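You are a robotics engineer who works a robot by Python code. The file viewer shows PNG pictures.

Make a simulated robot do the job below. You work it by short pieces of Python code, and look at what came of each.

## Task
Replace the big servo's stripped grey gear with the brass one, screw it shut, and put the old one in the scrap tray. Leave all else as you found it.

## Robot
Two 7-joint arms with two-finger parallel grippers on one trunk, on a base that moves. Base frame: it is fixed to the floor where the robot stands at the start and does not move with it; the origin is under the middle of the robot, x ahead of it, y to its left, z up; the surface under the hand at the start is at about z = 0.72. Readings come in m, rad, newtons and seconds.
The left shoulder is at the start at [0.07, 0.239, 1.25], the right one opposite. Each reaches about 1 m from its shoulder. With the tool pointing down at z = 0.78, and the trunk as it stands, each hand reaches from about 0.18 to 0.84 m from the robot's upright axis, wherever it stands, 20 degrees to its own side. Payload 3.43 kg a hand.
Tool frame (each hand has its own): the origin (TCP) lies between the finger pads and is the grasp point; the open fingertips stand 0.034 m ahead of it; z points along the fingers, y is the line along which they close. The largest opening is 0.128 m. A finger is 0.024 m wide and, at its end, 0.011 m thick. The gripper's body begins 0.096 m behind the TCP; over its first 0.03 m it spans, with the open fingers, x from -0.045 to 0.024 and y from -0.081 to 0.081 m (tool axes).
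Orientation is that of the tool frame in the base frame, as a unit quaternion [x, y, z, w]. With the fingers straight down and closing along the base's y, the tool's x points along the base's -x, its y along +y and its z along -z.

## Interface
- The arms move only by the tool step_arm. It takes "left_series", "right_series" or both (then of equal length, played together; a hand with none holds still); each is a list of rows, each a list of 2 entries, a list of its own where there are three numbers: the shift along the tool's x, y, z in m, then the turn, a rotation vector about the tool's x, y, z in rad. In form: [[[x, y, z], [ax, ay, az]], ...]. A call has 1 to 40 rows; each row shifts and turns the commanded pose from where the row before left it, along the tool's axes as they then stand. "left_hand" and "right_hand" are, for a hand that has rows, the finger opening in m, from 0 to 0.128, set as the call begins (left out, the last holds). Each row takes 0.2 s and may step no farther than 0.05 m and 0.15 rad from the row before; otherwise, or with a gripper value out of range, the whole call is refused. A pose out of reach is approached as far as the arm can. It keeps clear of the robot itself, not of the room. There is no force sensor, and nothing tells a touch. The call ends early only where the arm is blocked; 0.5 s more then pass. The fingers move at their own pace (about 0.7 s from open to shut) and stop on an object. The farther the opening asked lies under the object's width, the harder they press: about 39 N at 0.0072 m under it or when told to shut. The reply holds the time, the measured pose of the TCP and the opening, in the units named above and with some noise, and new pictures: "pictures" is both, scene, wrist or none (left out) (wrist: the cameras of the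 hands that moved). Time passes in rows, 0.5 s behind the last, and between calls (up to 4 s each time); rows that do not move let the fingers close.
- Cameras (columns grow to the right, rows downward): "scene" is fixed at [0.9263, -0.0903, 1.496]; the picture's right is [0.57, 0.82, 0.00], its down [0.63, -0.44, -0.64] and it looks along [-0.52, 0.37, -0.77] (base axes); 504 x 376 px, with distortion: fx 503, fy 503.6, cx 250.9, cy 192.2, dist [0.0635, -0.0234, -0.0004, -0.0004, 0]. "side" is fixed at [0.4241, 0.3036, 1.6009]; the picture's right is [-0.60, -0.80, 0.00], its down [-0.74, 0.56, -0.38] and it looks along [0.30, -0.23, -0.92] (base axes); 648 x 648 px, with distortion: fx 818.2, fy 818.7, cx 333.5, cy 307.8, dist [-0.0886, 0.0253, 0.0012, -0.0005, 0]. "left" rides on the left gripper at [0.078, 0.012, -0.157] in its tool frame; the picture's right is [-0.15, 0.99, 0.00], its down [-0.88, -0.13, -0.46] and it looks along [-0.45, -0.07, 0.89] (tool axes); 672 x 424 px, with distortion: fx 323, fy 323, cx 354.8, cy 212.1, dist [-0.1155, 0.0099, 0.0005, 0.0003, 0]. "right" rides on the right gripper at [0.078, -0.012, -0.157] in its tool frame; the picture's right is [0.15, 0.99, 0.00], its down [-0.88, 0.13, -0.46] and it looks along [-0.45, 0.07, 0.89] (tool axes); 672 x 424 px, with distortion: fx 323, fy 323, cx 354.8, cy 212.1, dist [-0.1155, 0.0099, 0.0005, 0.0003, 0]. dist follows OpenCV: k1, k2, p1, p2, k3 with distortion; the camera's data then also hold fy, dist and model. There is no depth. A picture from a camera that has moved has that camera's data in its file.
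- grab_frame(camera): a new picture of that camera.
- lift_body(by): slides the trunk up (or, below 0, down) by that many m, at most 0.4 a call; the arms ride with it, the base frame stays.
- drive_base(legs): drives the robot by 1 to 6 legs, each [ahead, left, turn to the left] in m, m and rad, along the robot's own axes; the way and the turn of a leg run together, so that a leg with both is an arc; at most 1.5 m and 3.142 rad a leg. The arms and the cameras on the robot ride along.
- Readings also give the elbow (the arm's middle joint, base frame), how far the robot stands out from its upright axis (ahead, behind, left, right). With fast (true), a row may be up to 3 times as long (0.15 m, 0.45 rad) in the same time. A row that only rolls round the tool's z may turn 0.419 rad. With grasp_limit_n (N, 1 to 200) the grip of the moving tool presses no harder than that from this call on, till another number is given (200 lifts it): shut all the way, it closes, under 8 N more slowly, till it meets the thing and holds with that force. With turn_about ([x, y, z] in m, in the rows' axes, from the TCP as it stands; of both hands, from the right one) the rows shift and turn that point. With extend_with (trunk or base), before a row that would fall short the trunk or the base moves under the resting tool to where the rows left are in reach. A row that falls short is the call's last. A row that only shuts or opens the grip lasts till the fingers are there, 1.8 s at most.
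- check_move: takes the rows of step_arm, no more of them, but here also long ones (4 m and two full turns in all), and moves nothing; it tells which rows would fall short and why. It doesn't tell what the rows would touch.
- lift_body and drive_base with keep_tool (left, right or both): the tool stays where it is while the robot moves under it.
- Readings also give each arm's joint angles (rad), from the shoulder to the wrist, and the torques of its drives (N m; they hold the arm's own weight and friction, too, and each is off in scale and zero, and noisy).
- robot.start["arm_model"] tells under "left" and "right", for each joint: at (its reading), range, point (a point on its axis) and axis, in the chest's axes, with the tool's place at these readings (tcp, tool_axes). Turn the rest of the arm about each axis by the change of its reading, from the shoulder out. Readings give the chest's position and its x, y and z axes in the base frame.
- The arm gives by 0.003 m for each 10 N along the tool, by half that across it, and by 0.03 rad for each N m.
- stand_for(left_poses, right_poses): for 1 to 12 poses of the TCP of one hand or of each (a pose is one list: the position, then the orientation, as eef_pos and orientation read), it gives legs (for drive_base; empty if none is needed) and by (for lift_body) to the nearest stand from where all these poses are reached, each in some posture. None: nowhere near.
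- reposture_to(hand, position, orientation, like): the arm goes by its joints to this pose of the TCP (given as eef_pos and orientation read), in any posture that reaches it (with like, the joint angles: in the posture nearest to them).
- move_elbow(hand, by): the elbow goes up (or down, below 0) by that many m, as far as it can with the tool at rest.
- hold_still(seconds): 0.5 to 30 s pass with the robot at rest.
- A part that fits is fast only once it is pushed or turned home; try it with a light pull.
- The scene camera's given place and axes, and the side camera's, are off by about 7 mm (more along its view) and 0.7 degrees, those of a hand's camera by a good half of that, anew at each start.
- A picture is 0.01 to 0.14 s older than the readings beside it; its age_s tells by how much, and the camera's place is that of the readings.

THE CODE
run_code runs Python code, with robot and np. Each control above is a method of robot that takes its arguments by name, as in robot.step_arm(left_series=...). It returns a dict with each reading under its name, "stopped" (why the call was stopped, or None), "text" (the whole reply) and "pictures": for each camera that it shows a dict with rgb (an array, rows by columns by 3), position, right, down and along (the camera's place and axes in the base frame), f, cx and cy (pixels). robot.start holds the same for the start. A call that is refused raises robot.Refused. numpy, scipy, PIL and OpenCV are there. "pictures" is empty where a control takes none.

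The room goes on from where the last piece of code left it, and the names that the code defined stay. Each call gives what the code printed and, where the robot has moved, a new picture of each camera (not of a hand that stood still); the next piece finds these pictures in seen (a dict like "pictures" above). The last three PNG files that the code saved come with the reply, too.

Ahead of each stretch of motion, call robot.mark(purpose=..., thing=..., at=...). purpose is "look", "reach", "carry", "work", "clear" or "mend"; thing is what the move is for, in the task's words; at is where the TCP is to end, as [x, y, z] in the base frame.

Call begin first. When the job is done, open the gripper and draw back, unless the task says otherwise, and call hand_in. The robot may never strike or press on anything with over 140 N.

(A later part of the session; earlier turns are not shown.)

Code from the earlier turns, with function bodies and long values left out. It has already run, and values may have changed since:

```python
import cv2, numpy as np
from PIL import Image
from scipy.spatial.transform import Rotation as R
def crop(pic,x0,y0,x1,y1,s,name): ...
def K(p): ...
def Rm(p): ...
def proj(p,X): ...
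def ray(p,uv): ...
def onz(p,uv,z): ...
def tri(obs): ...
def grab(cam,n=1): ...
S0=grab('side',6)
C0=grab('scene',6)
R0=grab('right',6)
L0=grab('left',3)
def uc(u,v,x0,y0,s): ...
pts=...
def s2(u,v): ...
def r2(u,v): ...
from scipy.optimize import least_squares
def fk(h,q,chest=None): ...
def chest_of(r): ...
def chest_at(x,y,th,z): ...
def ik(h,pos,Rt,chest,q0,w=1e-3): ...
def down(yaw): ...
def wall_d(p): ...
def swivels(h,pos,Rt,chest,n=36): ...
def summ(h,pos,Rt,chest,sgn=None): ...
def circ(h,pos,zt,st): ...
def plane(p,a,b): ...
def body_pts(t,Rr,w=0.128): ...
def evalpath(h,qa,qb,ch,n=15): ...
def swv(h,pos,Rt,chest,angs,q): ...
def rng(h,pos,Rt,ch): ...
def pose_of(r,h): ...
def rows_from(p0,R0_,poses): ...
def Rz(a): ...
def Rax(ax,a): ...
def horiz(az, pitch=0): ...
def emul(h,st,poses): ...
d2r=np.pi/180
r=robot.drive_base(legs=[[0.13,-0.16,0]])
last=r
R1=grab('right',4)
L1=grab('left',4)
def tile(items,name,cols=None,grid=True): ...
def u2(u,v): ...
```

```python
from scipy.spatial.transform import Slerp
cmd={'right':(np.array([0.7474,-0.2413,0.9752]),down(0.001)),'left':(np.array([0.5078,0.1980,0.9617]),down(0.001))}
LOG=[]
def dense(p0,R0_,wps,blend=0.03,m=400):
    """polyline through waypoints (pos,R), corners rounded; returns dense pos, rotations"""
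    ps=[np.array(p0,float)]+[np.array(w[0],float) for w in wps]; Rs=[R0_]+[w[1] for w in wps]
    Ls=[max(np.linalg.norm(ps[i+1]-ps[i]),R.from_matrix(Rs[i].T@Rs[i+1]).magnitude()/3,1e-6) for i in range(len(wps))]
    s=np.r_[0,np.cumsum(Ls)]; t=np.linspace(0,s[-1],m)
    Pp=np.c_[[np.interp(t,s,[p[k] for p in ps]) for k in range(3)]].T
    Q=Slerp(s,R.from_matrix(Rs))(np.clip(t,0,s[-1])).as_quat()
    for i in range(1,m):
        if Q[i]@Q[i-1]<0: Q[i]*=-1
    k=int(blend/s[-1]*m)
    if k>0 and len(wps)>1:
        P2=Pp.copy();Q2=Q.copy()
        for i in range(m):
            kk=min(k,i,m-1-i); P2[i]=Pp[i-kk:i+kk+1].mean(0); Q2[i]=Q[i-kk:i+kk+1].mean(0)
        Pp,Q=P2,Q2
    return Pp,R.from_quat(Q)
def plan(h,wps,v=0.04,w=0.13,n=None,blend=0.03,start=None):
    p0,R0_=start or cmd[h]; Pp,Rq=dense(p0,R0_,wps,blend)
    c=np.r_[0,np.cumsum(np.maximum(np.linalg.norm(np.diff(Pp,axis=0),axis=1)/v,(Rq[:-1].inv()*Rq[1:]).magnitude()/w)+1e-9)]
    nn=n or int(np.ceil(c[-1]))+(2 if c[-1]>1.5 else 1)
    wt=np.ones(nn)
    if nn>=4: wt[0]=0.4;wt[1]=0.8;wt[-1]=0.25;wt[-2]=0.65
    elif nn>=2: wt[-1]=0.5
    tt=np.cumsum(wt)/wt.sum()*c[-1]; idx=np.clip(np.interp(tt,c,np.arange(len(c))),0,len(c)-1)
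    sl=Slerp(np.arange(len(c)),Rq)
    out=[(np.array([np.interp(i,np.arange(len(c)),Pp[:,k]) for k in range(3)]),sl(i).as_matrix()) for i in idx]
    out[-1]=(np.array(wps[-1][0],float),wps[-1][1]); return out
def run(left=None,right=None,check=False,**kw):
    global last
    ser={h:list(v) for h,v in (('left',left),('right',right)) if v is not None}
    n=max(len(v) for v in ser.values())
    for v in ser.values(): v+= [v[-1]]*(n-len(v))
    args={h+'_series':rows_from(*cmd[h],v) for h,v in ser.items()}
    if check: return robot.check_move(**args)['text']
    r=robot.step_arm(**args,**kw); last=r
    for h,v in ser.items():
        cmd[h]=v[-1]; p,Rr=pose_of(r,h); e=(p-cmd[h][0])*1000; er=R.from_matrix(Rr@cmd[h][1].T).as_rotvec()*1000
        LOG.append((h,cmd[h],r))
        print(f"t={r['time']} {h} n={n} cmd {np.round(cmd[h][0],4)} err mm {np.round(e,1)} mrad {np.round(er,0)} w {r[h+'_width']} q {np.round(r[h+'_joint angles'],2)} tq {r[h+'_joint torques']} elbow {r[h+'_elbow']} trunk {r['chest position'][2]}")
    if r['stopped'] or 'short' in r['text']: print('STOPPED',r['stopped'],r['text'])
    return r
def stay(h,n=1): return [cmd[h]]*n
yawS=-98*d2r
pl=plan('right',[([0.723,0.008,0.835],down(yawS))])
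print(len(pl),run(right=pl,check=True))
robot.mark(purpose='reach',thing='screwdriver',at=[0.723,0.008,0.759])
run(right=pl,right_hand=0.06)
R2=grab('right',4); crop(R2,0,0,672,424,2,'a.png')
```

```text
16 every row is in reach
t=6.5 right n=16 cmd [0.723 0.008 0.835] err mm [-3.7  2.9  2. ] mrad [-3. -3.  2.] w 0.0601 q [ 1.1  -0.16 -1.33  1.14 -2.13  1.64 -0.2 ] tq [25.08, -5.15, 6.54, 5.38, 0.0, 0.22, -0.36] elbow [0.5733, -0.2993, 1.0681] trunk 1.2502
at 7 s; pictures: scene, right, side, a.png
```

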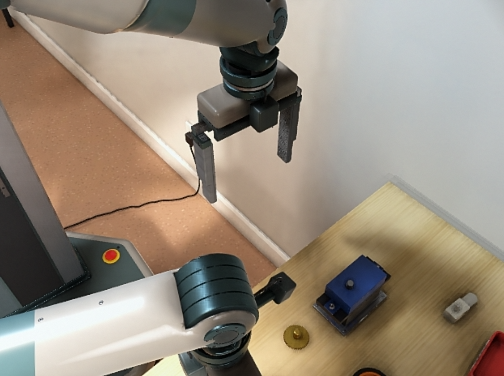

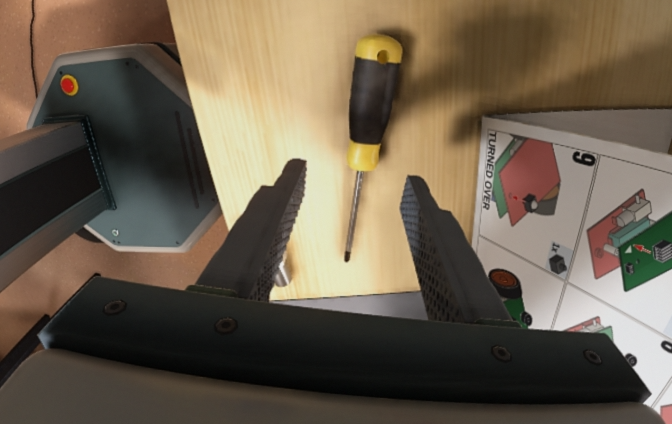

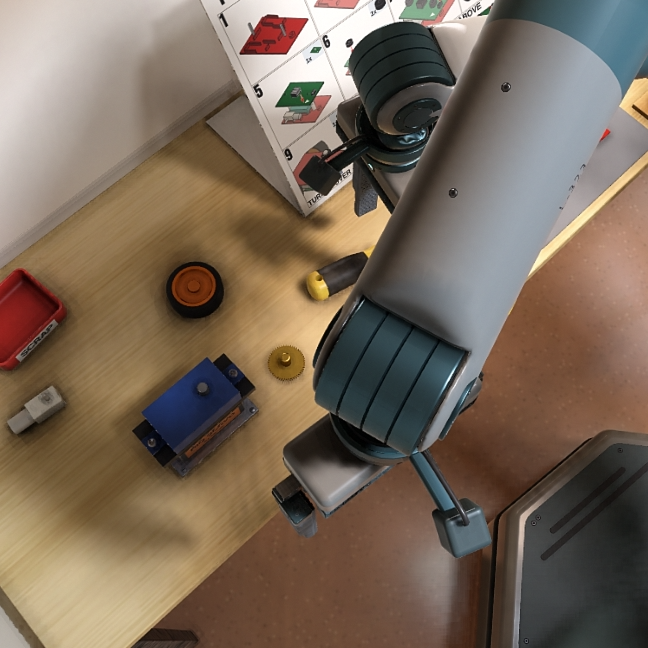

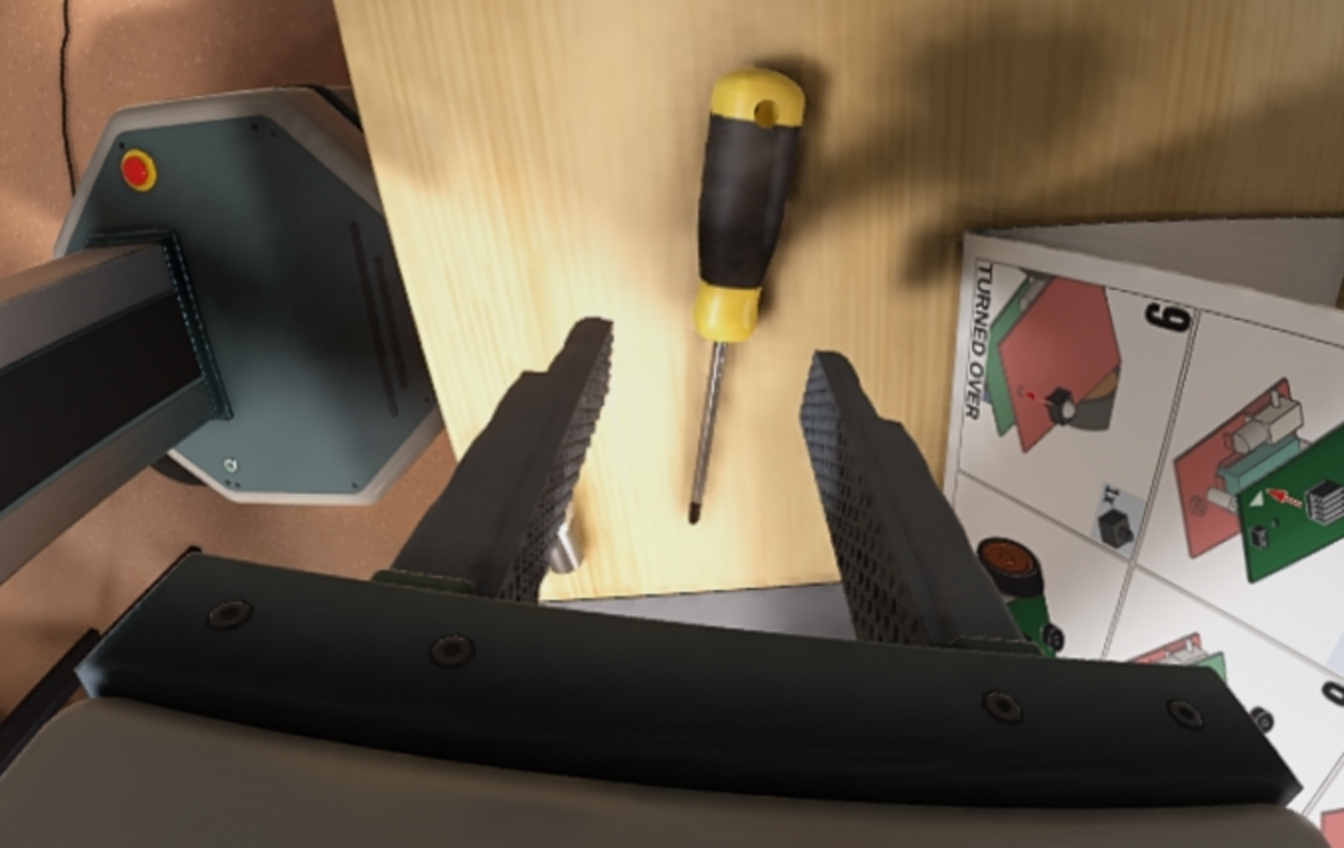

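```python
print(last['text'])
MNT={}
for h,sg in (('right',1),('left',-1)):
    al=np.array([-0.4500,0.0668*sg,0.8905]); rt=np.array([0.1469*sg,0.9892,0]); rt/=np.linalg.norm(rt); al-=rt*(al@rt); al/=np.linalg.norm(al)
    MNT[h]=(np.array([0.078,-0.0116*sg,-0.157]),np.array([rt,np.cross(al,rt),al]))  # rows: cam axes in tool frame
def tool_of(p,h):
    Rt=Rm(p).T@MNT[h][1]; return np.array(p['position'])-Rt@MNT[h][0],Rt
def cam_at(p,h,pose):
    q=dict(p); M=MNT[h][1]@pose[1].T; q['position']=pose[0]+pose[1]@MNT[h][0]; q['right'],q['down'],q['along']=M; return q
t_,R_=tool_of(R2,'right'); print('tool from cam',t_,R.from_matrix(R_@cmd['right'][1].T).as_rotvec())
print('fk',fk('right',last['right_joint angles'],chest_of(last))[0])
I=(np.zeros(3),np.eye(3))
def fing(p,h,w):
    q=cam_at(p,h,I); out=[]
    for s in (1,-1):
        out.append(proj(q,[[0.012,s*w/2,-0.06],[0.012,s*w/2,0.034],[-0.012,s*w/2,0.034],[-0.012,s*w/2,-0.06]]))
        out.append(proj(q,[[0.012,s*w/2,0.034],[0.012,s*(w/2+0.011),0.034]]))
    return out
tile([(R2,355,200,(80,70),7,fing(R2,'right',0.06))],'a.png')
tile([(R2,365,150,(50,120),5)],'b.png')
tile([(R0,240,180,(30,30),9,fing(R0,'right',0.128)),(R0,465,205,(30,30),9,fing(R0,'right',0.128)),(L0,240,205,(30,30),9,fing(L0,'left',0.128)),(L0,465,180,(30,30),9,fing(L0,'left',0.128))],'c.png',2)
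for n,a,b,c in [('card',(827,529),(1081,409),(965,232)),('tip',(653,372),(936,216),(693,524)),('collar',(799,414),(1084,266),(721,340))]:
    print(n,tri([(R0,u2(*a)),(R1,u2(*b)),(R2,u2(*c))]))
```

```text
time: 6.5
left_eef_pos: [0.5065, 0.1986, 0.9616]
left_orientation: [-0.002, 1.0, 0.0, 0.0]
left_width: 0.128
left_joint angles: [1.991, -0.408, 2.25, 2.454, -1.436, -0.962, -1.955]
left_joint torques: [20.54, 0.77, -6.86, 0.03, 0.11, 0.0, 0.0]
left_elbow: [0.5743, -0.0679, 1.3956]
right_eef_pos: [0.7193, 0.0109, 0.837]
right_orientation: [0.754, 0.657, 0.0, 0.002]
right_width: 0.0601
right_joint angles: [1.101, -0.161, -1.328, 1.143, -2.131, 1.642, -0.204]
right_joint torques: [25.08, -5.15, 6.54, 5.38, 0.0, 0.22, -0.36]
right_elbow: [0.5733, -0.2993, 1.0681]
right joints allow a turn about the tool's z of: [2.967, -2.793]
trunk travel left (down, up): [-0.73, 0.21]
robot x, y, heading: [0.1306, -0.1632, 0.0]
stands out: [0.659, 0.299, 0.44, 0.307]
chest position: [0.1335, -0.1606, 1.2502]
chest axes: [[1.0, 0.0028, -0.0043], [-0.0028, 1.0, -0.0008], [0.0042, 0.0008, 1.0]]
tool from cam [0.7197 0.0095 0.8368] [-0.0031 -0.0038  0.0018]
fk [0.7157 0.009  0.84  ]
card (array([0.822 , 0.0423, 0.7267]), [0.002466499702495175, 0.001555309055992136, 0.003051827272297396])
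tip (array([ 0.7103, -0.1047,  0.727 ]), [0.001547479040024014, 0.0016905293545001327, 0.0022007912510109344])
collar (array([ 0.7222, -0.003 ,  0.7368]), [0.001244394734332421, 0.0018932982505474882, 0.002566344312781389])
at 7 s; pictures: a.png, b.png, c.png
```

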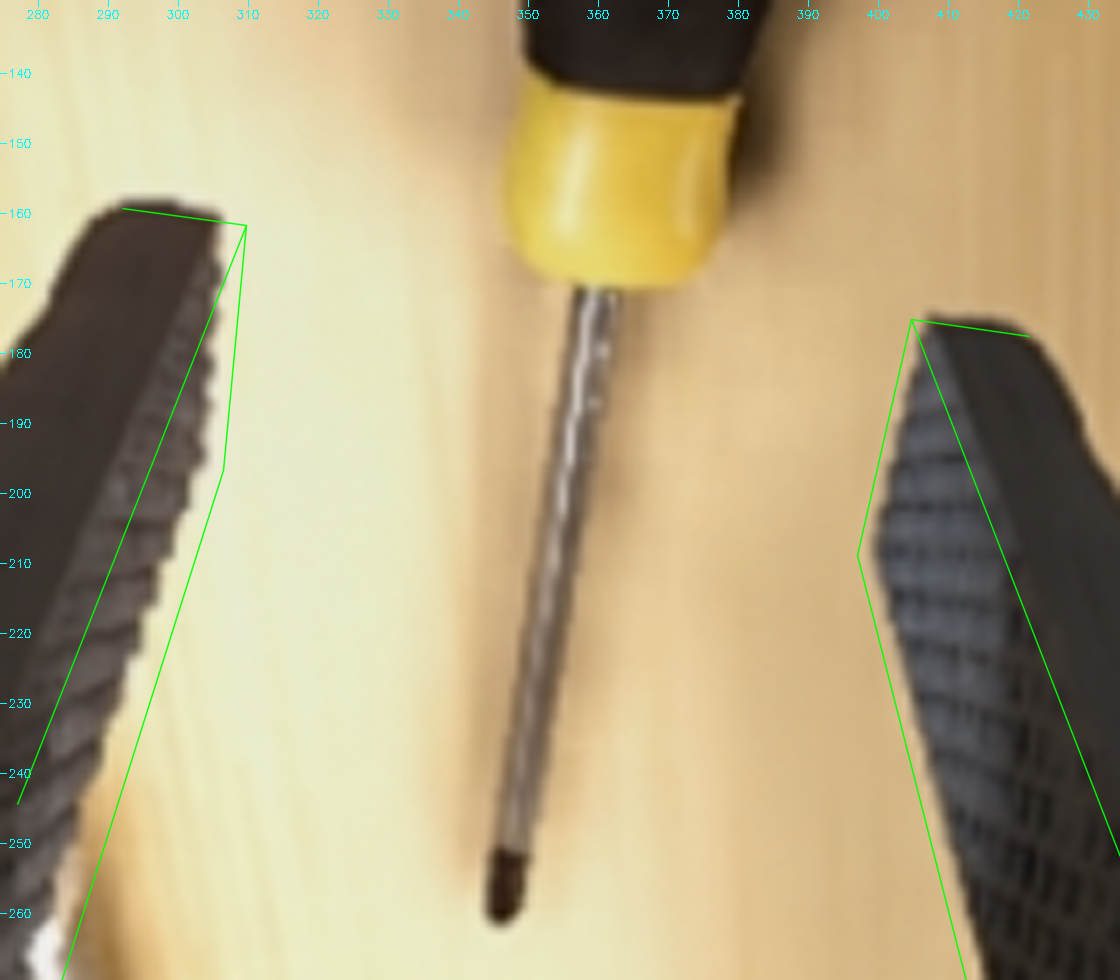

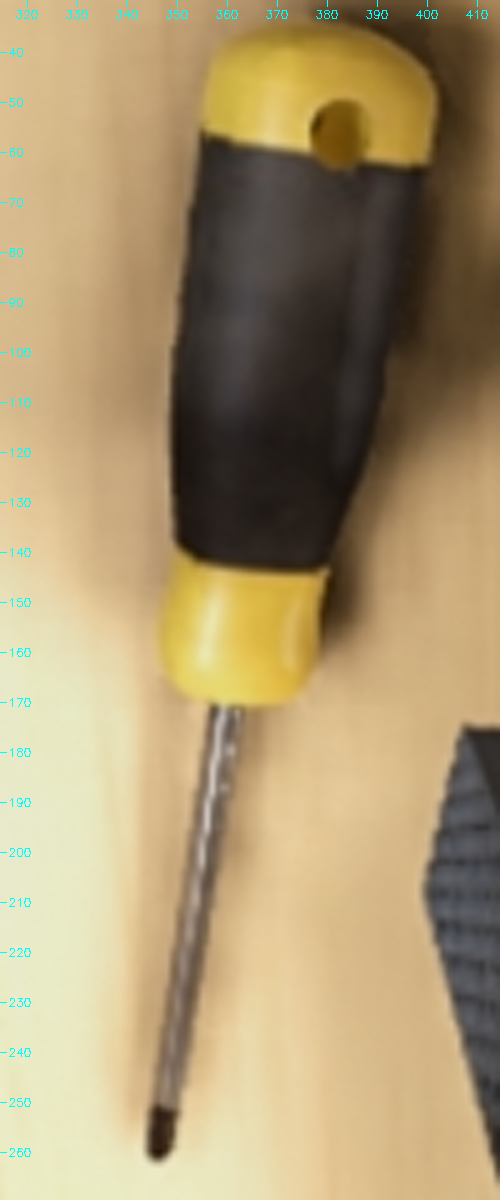

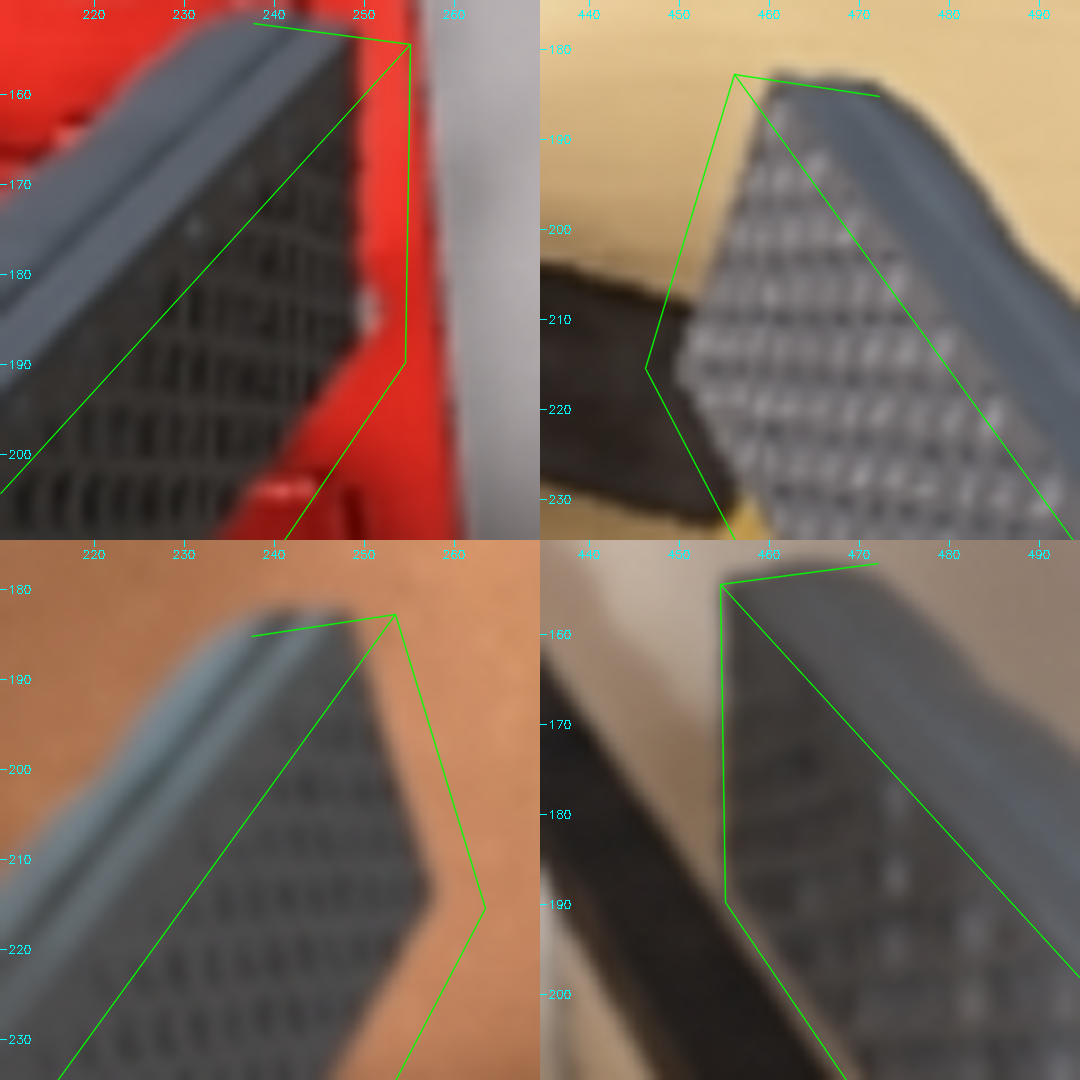

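```python
PIC={'S0':(S0,'side'),'C0':(C0,'scene'),'R0':(R0,'right'),'R1':(R1,'right'),'R2':(R2,'right'),'L0':(L0,'left'),'L1':(L1,'left')}
OBS=[]  # (pic, point, uv, sigma)
for k,v in pts.items():
    OBS+=[('S0',k,uc(*v[0],110,320,5),0.5),('C0',k,uc(*v[1],270,230,7),0.5),('R0',k,uc(*v[2],490,160,6),0.5)]
for n,a,b in [('mat1',(587,505),(834,380)),('mat2',(576,215),(878,29)),('mat3',(225,211),(461,13)),('card',(827,529),(1081,409))]:
    OBS+=[('R0',n,u2(*a),0.7),('R1',n,u2(*b),0.7)]
OBS+=[('S0','mat1',u2(834,277),0.7),('S0','card',u2(611,432),0.7),('R2','card',u2(965,232),0.7),('R1','brasstop',u2(1322,266),1.0),
 ('S0','tip',uc(1127,122,295,200,7),0.5),('R0','tip',uc(80,111,315,170,7),0.5),('R1','tip',(467.8,107.8),0.5),('R2','tip',(346,261.8),0.7),
 ('L1','shaft',(429,279),0.5),('L1','scrA',(396,270),0.5),('L1','brasstop',(350.3,255.3),0.5),('L1','lid2',(410.2,293),0.5),('L1','lid3',(476.8,279),0.5),('L1','plate1',(388.3,226),0.6),
 ('L1','scrB',(480,252.3),0.6),('S0','scrB',uc(207,610,110,320,5),0.4),('L1','mat2',u2(259,467),0.8),('L1','mat3',u2(62,517),0.8),
 ('L1','tcorner',u2(1228,226),1.0),('C0','tcorner',u2(779,365),1.0)]
# finger corners: (cam, width, sx, sy, uv)
FOBS=[('right',0.06,1,-1,(306.0,160.3)),('right',0.06,1,1,(407.2,174.6)),('right',0.06,-1,-1,(303.8,195.0)),('right',0.06,-1,1,(399.4,208.0)),
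('right',0.128,1,-1,(249.0,152.3)),('right',0.128,1,1,(460.4,182.4)),('right',0.128,-1,-1,(249.9,187.3)),('right',0.128,-1,1,(449.4,215.8)),
('left',0.128,1,-1,(248.8,182.2)),('left',0.128,1,1,(454.7,153.0)),('left',0.128,-1,-1,(257.8,214.2)),('left',0.128,-1,1,(455.4,187.5))]
CAMS=['side','scene','left','right']
CORR={c:np.zeros(6) for c in CAMS}; PCORR={}; PTS={}
def apply(p,x):  # x: shift, turn in the camera's own axes
    M=Rm(p); q=dict(p); q['position']=np.array(p['position'])+M.T@x[:3]; M2=R.from_rotvec(x[3:]).as_matrix().T@M
    q['right'],q['down'],q['along']=M2; return q
def cal(p,c): return apply(p,CORR[c])
def calp(name):
    p,c=PIC[name]; return apply(apply(p,PCORR.get(name,np.zeros(6))),CORR[c])
def fproj(pos,M,p,X):
    c=M@(X-pos); x,y=c[0]/c[2],c[1]/c[2]; k1,k2,p1,p2,k3=p['dist']; r2_=x*x+y*y; d=1+k1*r2_+k2*r2_*r2_
    return np.array([p['f']*(x*d+2*p1*x*y+p2*(r2_+2*x*x))+p['cx'],p['fy']*(y*d+p1*(r2_+2*y*y)+2*p2*x*y)+p['cy']])
EXTRA=[]
def BA(verbose=True):
    names=sorted({o[1] for o in OBS}); hp=[n for n,(p,c) in PIC.items() if c in('left','right')]
    for n in names:
        if n not in PTS: PTS[n]=tri([(calp(o[0]),o[2]) for o in OBS if o[1]==n])[0]
    x0=np.r_[np.concatenate([CORR[c] for c in CAMS]),np.concatenate([PCORR.get(n,np.zeros(6)) for n in hp]),np.concatenate([PTS[n] for n in names]),0.0007,0.0115,0.034]
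    M0={n:Rm(p) for n,(p,c) in PIC.items()}; fc={h:cam_at(PIC['R0' if h=='right' else 'L0'][0],h,I) for h in('left','right')}
    def ap(pos,M,x): return pos+M.T@x[:3],R.from_rotvec(x[3:]).as_matrix().T@M
    def unpack(x):
        C={c:x[6*i:6*i+6] for i,c in enumerate(CAMS)}; o=24
        Pc={n:x[o+6*i:o+6*i+6] for i,n in enumerate(hp)}; o+=6*len(hp)
        X={n:x[o+3*i:o+3*i+3] for i,n in enumerate(names)}; return C,Pc,X,x[-3:]
    def f(x):
        C,Pc,X,g=unpack(x); cam={}
        for n,(p,c) in PIC.items():
            pm=(np.array(p['position']),M0[n])
            if n in Pc: pm=ap(*pm,Pc[n])
            cam[n]=ap(*pm,C[c])
        res=[(fproj(*cam[n],PIC[n][0],X[k])-uv)/s for n,k,uv,s in OBS]
        fm={h:ap(fc[h]['position'],MNT[h][1],C[h]) for h in fc}
        res+=[(fproj(*fm[h],fc[h],np.array([sx*g[1],sy*(w/2+g[0]),g[2]]))-uv)/0.5 for h,w,sx,sy,uv in FOBS]
        for c in CAMS: res.append(C[c]/(np.array([5,5,10,8,8,8])*1e-3*(1 if c in('side','scene') else 0.6)))
        for n in hp: res.append(Pc[n]/np.array([.0009]*3+[.002]*3))
        res.append((g-[0.0005,0.012,0.034])/[0.001,0.001,0.0005])
        for e in EXTRA: res.append(np.atleast_1d(e(X,cam)))
        return np.concatenate(res)
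    s=least_squares(f,x0,x_scale=1e-3,loss='soft_l1',f_scale=2.0); C,Pc,X,g=unpack(s.x); CORR.update(C);PCORR.update(Pc);PTS.update(X)
    if verbose:
        for c in CAMS: print(c,np.round(C[c]*1000,1))
        print('finger',g); rr=s.fun[:2*len(OBS)].reshape(-1,2)
        print('rms',np.sqrt((rr**2).mean()),'bad',[(o[0],o[1],np.round(e*o[3],1)) for o,e in zip(OBS,rr) if np.linalg.norm(e)>2.2])
        print('finger res',np.round(s.fun[2*len(OBS):2*len(OBS)+2*len(FOBS)]*0.5,1))
        for n in names: print(n,X[n])
BA()
n1=plane(calp('R2'),(360.3,171),(346,261)); n2=plane(calp('R1'),(540,132),(468,108)); n3=plane(calp('S0'),uc(645,364,295,200,7),uc(1127,122,295,200,7))
print('axis',np.linalg.svd(np.array([n1,n2,n3]))[2][2])
print('collar',tri([(calp('R2'),(360.3,170)),(calp('R1'),(540.5,132.3)),(calp('S0'),uc(640,366,295,200,7))]))
```

```text
side [ 0.2 -0.9 -0.1 -3.8  3.7 -2.7]
scene [-1.5 -1.5 -6.   2.8  1.3 -3. ]
left [ 1.7  0.6  3.5  0.2 -0.1 -0.5]
right [ 0.4 -0.7  7.  -4.4 -0.2 -2.5]
finger [0.0007 0.0115 0.034 ]
rms 0.44004236082222653 bad []
finger res [ 0.3 -0.2 -0.1 -0.  -0.6 -0.1 -0.2  0.   0.8  0.2 -0.2  0.2 -0.4  0.4  0.6 -0.7 -0.5 -0.1  0.1 -0.   0.4 -0.1 -0.1  0.2]
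brasstop [0.687  0.1665 0.7415]
card [0.8222 0.0399 0.7266]
lid1 [0.6693 0.2348 0.7952]
lid2 [0.7198 0.2407 0.7953]
lid3 [0.7106 0.3268 0.7955]
lid4 [0.6598 0.3214 0.7952]
mat1 [ 0.8298 -0.1418  0.7224]
mat2 [ 0.6177 -0.1638  0.7211]
mat3 [ 0.6415 -0.3974  0.7194]
plate1 [0.6597 0.2237 0.7228]
scrA [0.6958 0.2264 0.7752]
scrB [0.6853 0.3363 0.7744]
shaft [0.6917 0.2632 0.806 ]
tcorner [0.5355 0.5304 0.7227]
tip [ 0.7122 -0.1051  0.7261]
axis [-0.1157 -0.9909 -0.0683]
collar (array([ 0.7238, -0.0057,  0.7336]), [0.0007530434773825573, 0.0003561665296960209, 0.00043321642273381724])
at 7 s; pictures: none, as the robot has not moved
```

```python
def tool_ba(name):
    p,c=PIC[name]; return tool_of(apply(p,PCORR[name]),c)
t_,R_=tool_ba('R2'); off=t_-cmd['right'][0]; print(off)
yawS=-96.7*d2r
G_SD=(np.array([0.7252,0.0062,0.7590])-off*np.array([1,1,0.8]),down(yawS))
pl=plan('right',[G_SD],v=0.025)
run(right=pl)
R3=grab('right',3); tile([(R3,355,170,(120,130),4)],'a.png')
print(tool_of(R3,'right')[0])
```

```text
[-0.0038  0.0016  0.0018]
t=8.1 right n=6 cmd [0.729  0.0046 0.7575] err mm [-4.7  2.   1.8] mrad [0. 3. 2.] w 0.0601 q [ 1.03 -0.19 -1.39  0.97 -2.17  1.49 -0.31] tq [23.41, -6.49, 4.34, 5.44, -0.1, 0.1, -0.24] elbow [0.5589, -0.2877, 1.0439] trunk 1.2502
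[0.7257 0.006  0.7596]
at 8 s; pictures: scene, right, side, a.png
```

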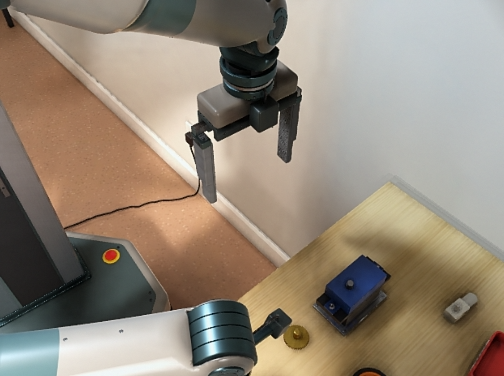

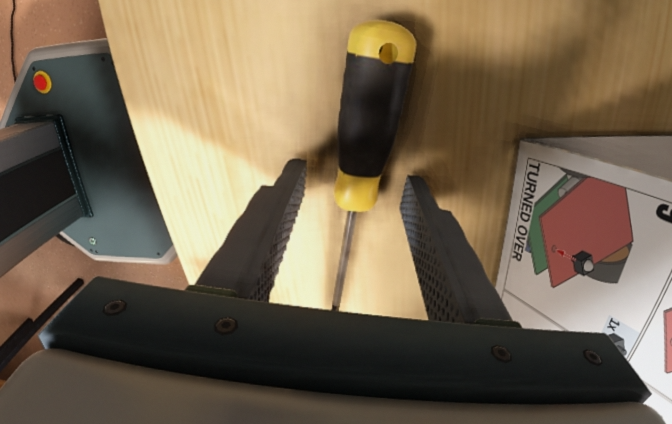

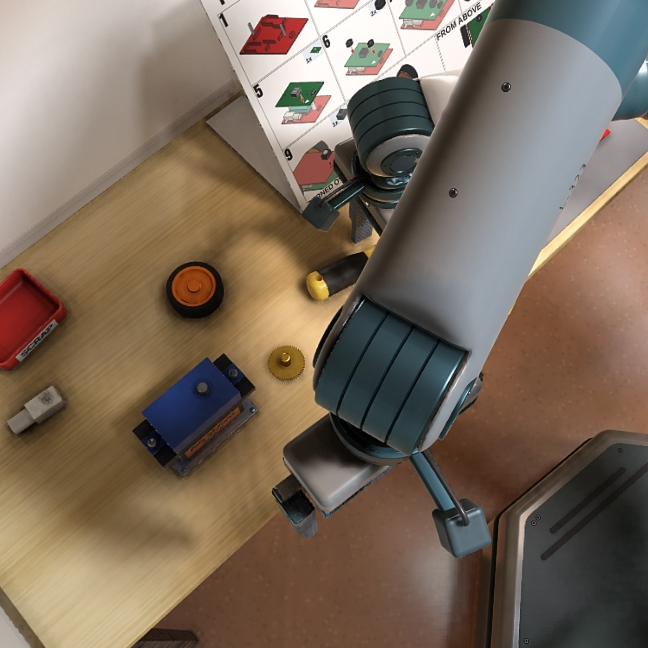

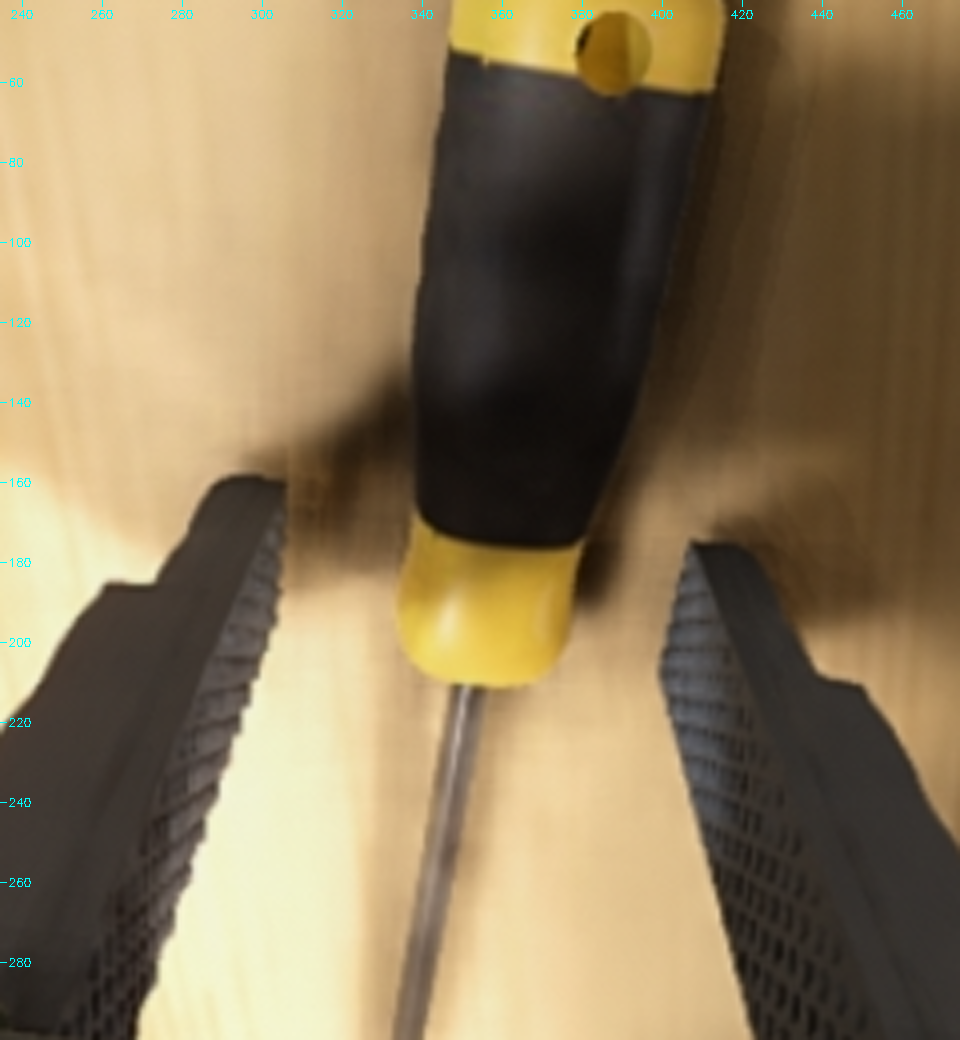

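```python
off=np.array([-0.0038,0.0017,0.0019])
cmd['right']=(cmd['right'][0]+off,cmd['right'][1]); G_SD=cmd['right']; print(G_SD[0])
A=PTS['scrA'].copy(); B=PTS['scrB'].copy()
axR=np.array([-np.cos(4.3*d2r),0,np.sin(4.3*d2r)])   # toward the tip, right tool frame
gR=np.array([0,0,0.0252])
def simq(h,pl,q,ch):
    qs=[]
    for p,Rr in pl:
        q,e=ik(h,p,Rr,ch,q,w=3e-3); qs.append(q)
    return np.array(qs)
ch1=chest_of(last)
for az in (80,90,100):
    RH=horiz(az*d2r,4.3*d2r); pH=np.array([A[0],A[1],0.932])-RH@gR
    pl=plan('right',[(G_SD[0]+[0,0,0.06],G_SD[1]),(pH,RH)],blend=0.04)
    tips=np.array([p+Rr@(gR+0.112*axR) for p,Rr in pl])
    print(az,len(pl),run(right=pl,check=True)); print(np.round(simq('right',pl,np.array(last['right_joint angles']),ch1)[[5,8,11,-1]],2))
print(np.round(tips,3))
```

```text
[0.7252 0.0063 0.7594]
80 15 every row is in reach
[[ 0.97 -0.05 -1.2   1.35 -2.16  1.27 -0.23]
 [ 0.84 -0.03 -1.11  1.42 -2.17  0.97 -0.3 ]
 [ 0.71 -0.07 -1.05  1.38 -2.03  0.62 -0.55]
 [ 0.62 -0.15 -0.98  1.28 -1.69  0.46 -0.99]]
90 15 every row is in reach
[[ 0.98 -0.06 -1.18  1.3  -2.09  1.28 -0.32]
 [ 0.86 -0.05 -1.07  1.34 -2.01  1.01 -0.49]
 [ 0.72 -0.12 -0.94  1.25 -1.77  0.79 -0.88]
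 [ 0.63 -0.24 -0.8   1.11 -1.53  0.77 -1.28]]
100 15 every row is in reach
[[ 0.99 -0.08 -1.17  1.24 -2.03  1.29 -0.41]
 [ 0.88 -0.09 -1.03  1.23 -1.88  1.08 -0.67]
 [ 0.77 -0.19 -0.85  1.08 -1.62  0.97 -1.11]
 [ 0.73 -0.3  -0.71  0.88 -1.42  1.02 -1.47]]
[[ 0.712 -0.105  0.741]
 [ 0.712 -0.102  0.77 ]
 [ 0.712 -0.082  0.782]
 [ 0.712 -0.059  0.778]
 [ 0.711 -0.034  0.776]
 [ 0.711 -0.008  0.775]
 [ 0.71   0.019  0.775]
 [ 0.708  0.047  0.776]
 [ 0.707  0.077  0.78 ]
 [ 0.705  0.107  0.784]
 [ 0.703  0.137  0.791]
 [ 0.701  0.168  0.799]
 [ 0.698  0.199  0.809]
 [ 0.697  0.219  0.817]
 [ 0.696  0.226  0.82 ]]
at 8 s; pictures: scene, side
```

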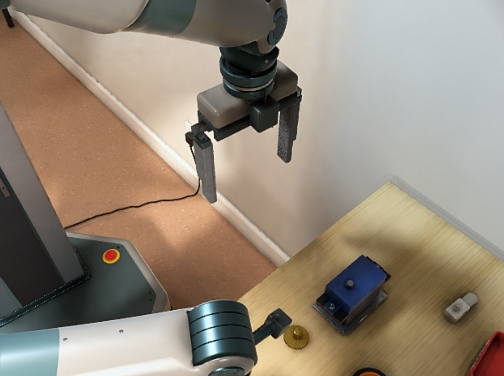

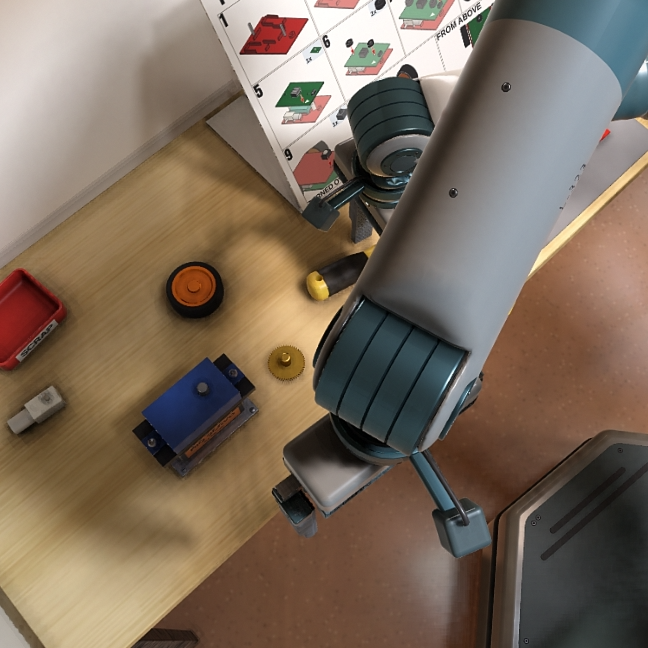

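```python
robot.mark(purpose='reach',thing='screwdriver',at=G_SD[0].tolist())
r=run(right=stay('right'),right_hand=0.0)
R4=grab('right',2)
RH=horiz(85*d2r,4.3*d2r); pH=np.array([A[0],A[1],0.932])-RH@gR
if 0.018<r['right_width']<0.034:
    robot.mark(purpose='carry',thing='screwdriver',at=pH.tolist())
    run(right=plan('right',[(G_SD[0]+[0,0,0.05],G_SD[1])],v=0.03))
R5=grab('right',2); tile([(R4,365,165,(80,150),3),(R5,365,165,(80,150),3)],'a.png')
```

```text
t=8.9 right n=1 cmd [0.7252 0.0063 0.7594] err mm [ 0.8 -0.1 -0.7] mrad [-1.  4.  2.] w 0.0262 q [ 1.03 -0.19 -1.39  0.97 -2.16  1.49 -0.32] tq [25.16, -6.65, 5.84, 5.21, 0.03, 0.25, -0.32] elbow [0.559, -0.2841, 1.0441] trunk 1.2501
t=10.1 right n=4 cmd [0.7252 0.0063 0.8094] err mm [ 1.3  0.3 -0.2] mrad [-1.  4.  2.] w 0.0001 q [ 1.09 -0.17 -1.36  1.08 -2.12  1.58 -0.26] tq [25.96, -6.39, 5.7, 3.95, 0.03, 0.32, -0.28] elbow [0.5701, -0.2986, 1.0642] trunk 1.2502
at 10 s; pictures: scene, right, side, a.png
```

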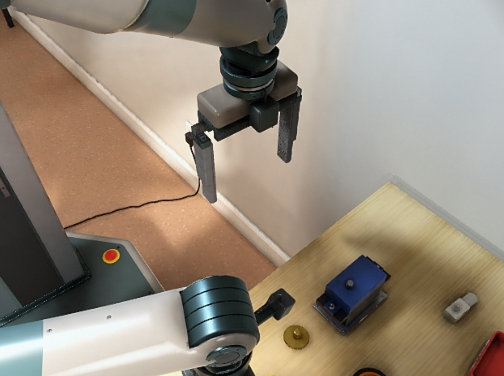

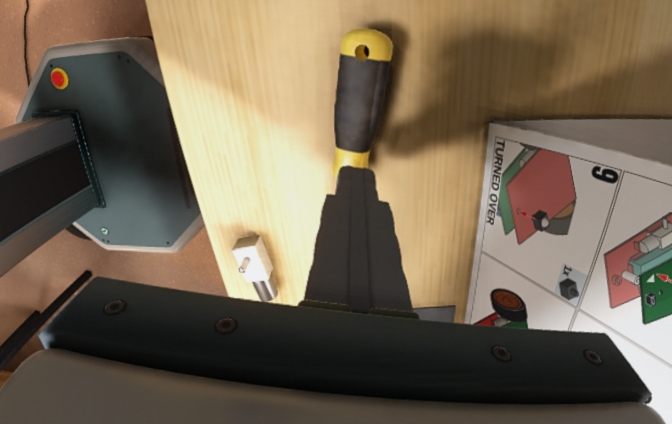

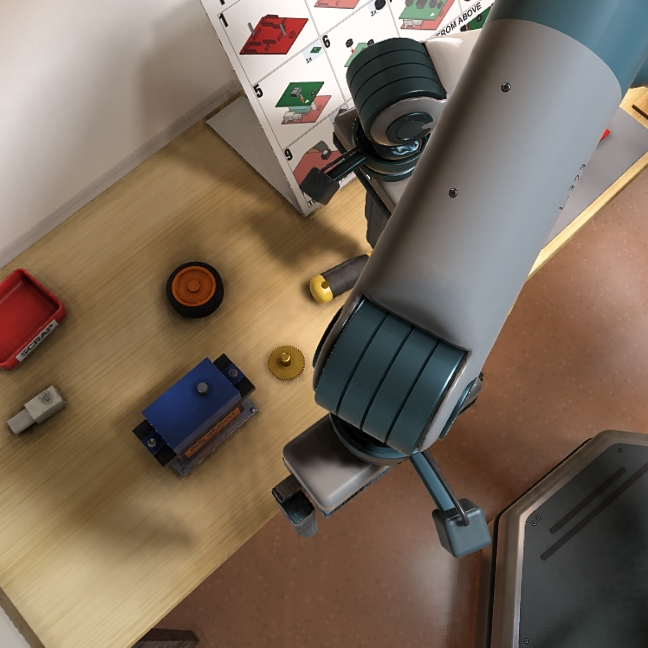

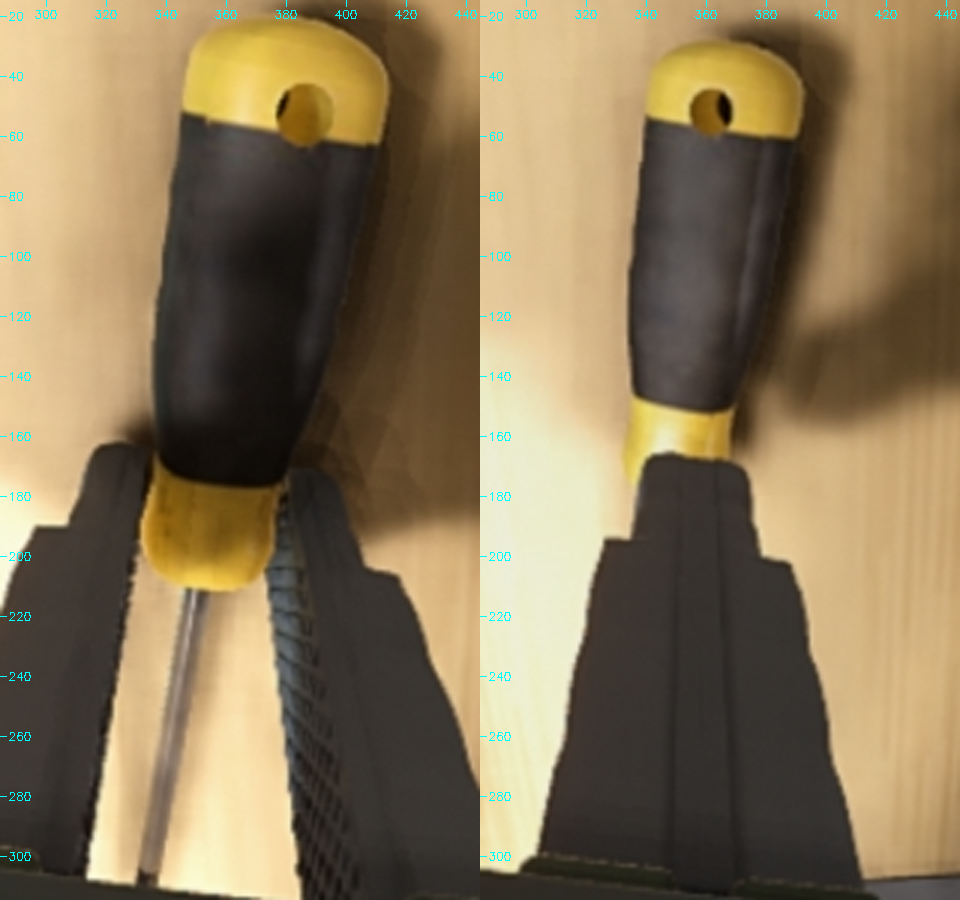

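```python
def profile(p,p0,ax,side,ss,thr=None):
    out=[]
    im=cv2.GaussianBlur(p['rgb'].astype(np.float32),(0,0),0.5)
    for s in ss:
        tt=np.arange(-0.026,0.026,0.0001); uv=proj(p,p0+ax*s+np.outer(tt,side)).astype(np.float32)
        v=cv2.remap(im,uv[:,0][None],uv[:,1][None],cv2.INTER_CUBIC)[0]
        f=(v[:,0]-v[:,2])/(v.sum(1)+20); g=np.gradient(f)
        i0=np.argmin(g[30:190])+30; i1=np.argmax(g[330:490])+330
        out.append((s,tt[i0],tt[i1],tt[i1]-tt[i0],(tt[i0]+tt[i1])/2))
    return np.array(out)*1000
c0=np.array([0.7238,-0.0057,0.7336]); ax0=np.array([0.1157,0.9909,0.0683]); sd0=np.array([0.9933,-0.116,0])
print(np.round(profile(cal(R3,'right'),c0,ax0,sd0,np.arange(0.026,0.082,0.004)),1))
print(np.round(profile(cal(R5,'right'),c0,ax0,sd0,np.arange(0.026,0.082,0.008)),1))
p5=cal(R5,'right')
S2=grab('side',3)
tile([(R5,362,110,(50,100),5,[proj(p5,c0+ax0*s)[0] for s in (0,0.02,0.04,0.06,0.08,0.1)]),(S0,345,275,(50,40),5),(S2,345,275,(50,40),5)],'a.png')
```

```text
[[ 26.   -9.2  13.2  22.4   2. ]
 [ 30.  -10.3  13.7  24.    1.7]
 [ 34.  -12.6  16.4  29.    1.9]
 [ 38.  -13.6  16.7  30.3   1.5]
 [ 42.  -14.1  17.6  31.7   1.7]
 [ 46.  -12.9  18.3  31.2   2.7]
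 [ 50.  -13.4  18.1  31.5   2.3]
 [ 54.  -13.5  18.3  31.8   2.4]
 [ 58.  -13.3  18.   31.3   2.3]
 [ 62.  -13.5  18.2  31.7   2.3]
 [ 66.  -13.4  18.4  31.8   2.5]
 [ 70.  -13.5  18.   31.5   2.2]
 [ 74.  -13.5  18.8  32.3   2.6]
 [ 78.  -13.5  17.8  31.3   2.1]
 [ 82.  -13.6  18.5  32.1   2.4]]
[[ 26.  -13.5  10.8  24.3  -1.4]
 [ 34.  -15.1  12.1  27.2  -1.5]
 [ 42.  -16.2  13.5  29.7  -1.4]
 [ 50.  -17.1  13.4  30.5  -1.9]
 [ 58.  -17.3  13.3  30.6  -2. ]
 [ 66.  -17.6  13.   30.6  -2.3]
 [ 74.  -17.5  13.5  31.   -2. ]
 [ 82.  -17.7  13.2  30.9  -2.3]]
at 10 s; pictures: a.png
```

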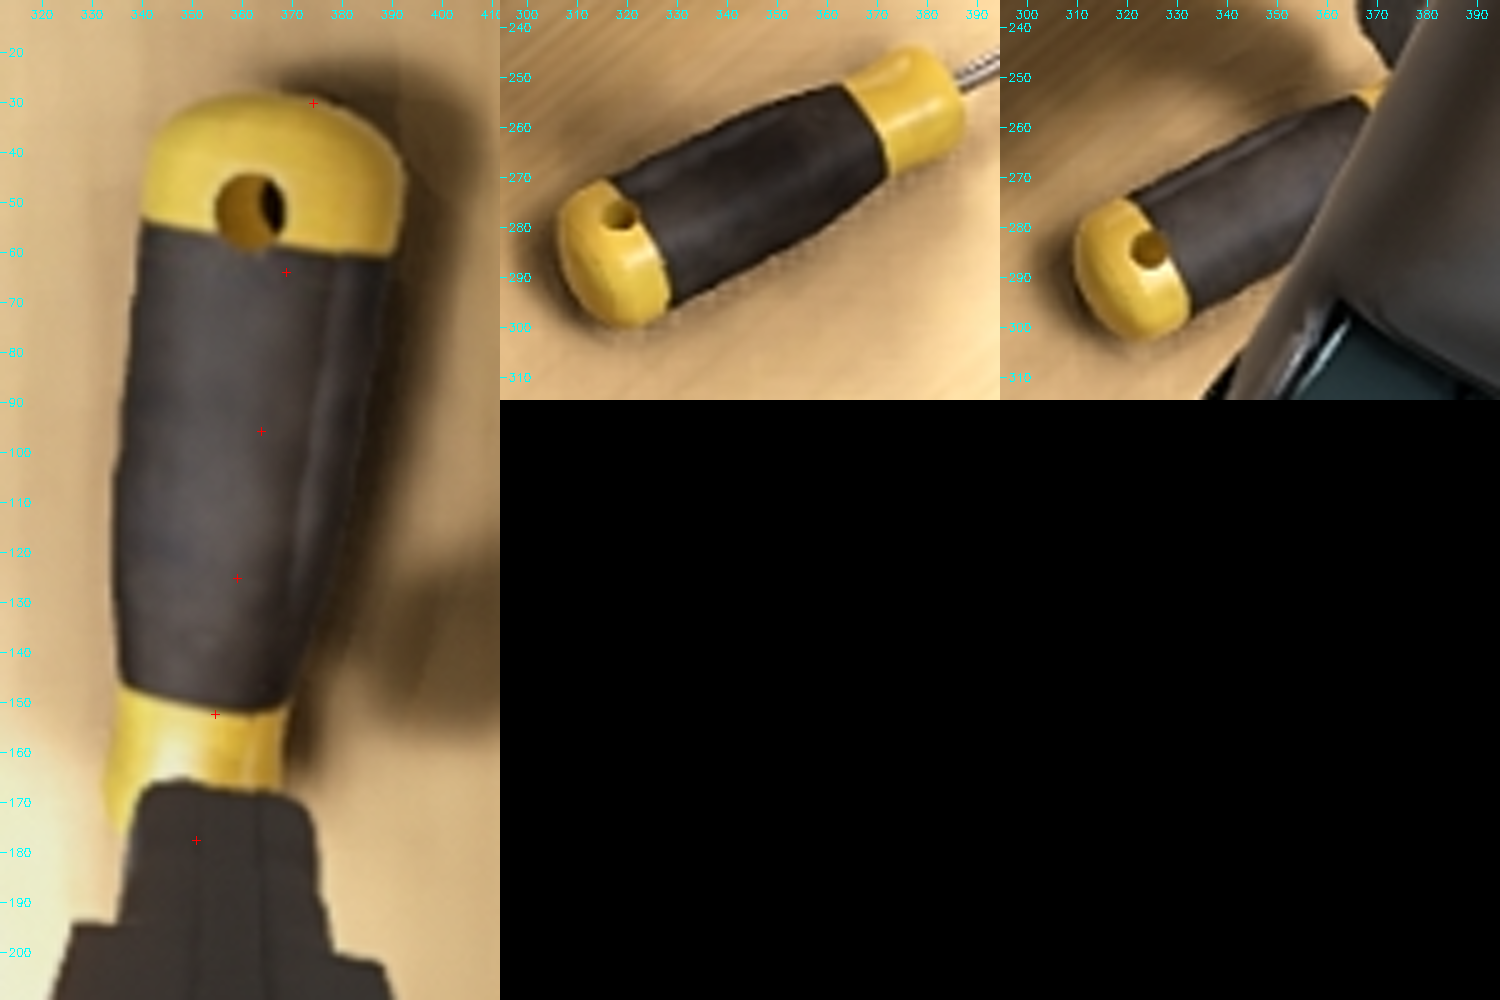

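```python
G_SD=(np.array([0.7274,0.0421,0.7567]),down(yawS))
robot.mark(purpose='mend',thing='screwdriver',at=G_SD[0].tolist())
pl=plan('right',[(np.array([0.7274,0.0421,0.803]),G_SD[1]),G_SD],v=0.016,blend=0.015)
run(right=pl,right_hand=0.06)
R6=grab('right',2)
r=run(right=stay('right'),right_hand=0.0)
R7=grab('right',2)
robot.mark(purpose='carry',thing='screwdriver',at=pH.tolist())
run(right=plan('right',[(G_SD[0]+[0,0,0.03],G_SD[1])],v=0.012))
R8=grab('right',2); tile([(x,360,190,(70,130),3) for x in (R6,R7,R8)],'a.png')
```

```text
t=12.3 right n=7 cmd [0.7274 0.0421 0.7567] err mm [ 1.3  0.8 -1.6] mrad [-1.  4.  1.] w 0.06 q [ 1.04 -0.31 -1.39  0.78 -2.16  1.45 -0.38] tq [24.27, -7.02, 3.61, 5.49, -0.13, 0.11, -0.27] elbow [0.5452, -0.2391, 1.0533] trunk 1.2494
t=13.3 right n=1 cmd [0.7274 0.0421 0.7567] err mm [ 1.1  1.  -1.9] mrad [2. 7. 1.] w 0.0326 q [ 1.04 -0.31 -1.39  0.78 -2.16  1.45 -0.37] tq [23.66, -6.63, 3.4, 5.19, -0.13, 0.62, -0.06] elbow [0.5476, -0.2398, 1.0534] trunk 1.2494
t=14.7 right n=5 cmd [0.7274 0.0421 0.7867] err mm [ 1.2  0.4 -0. ] mrad [-1.  7.  1.] w 0.0326 q [ 1.08 -0.29 -1.38  0.86 -2.14  1.51 -0.33] tq [25.72, -7.42, 5.86, 5.66, 0.01, 0.39, -0.21] elbow [0.555, -0.2496, 1.0671] trunk 1.2494
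at 15 s; pictures: scene, right, side, a.png
```

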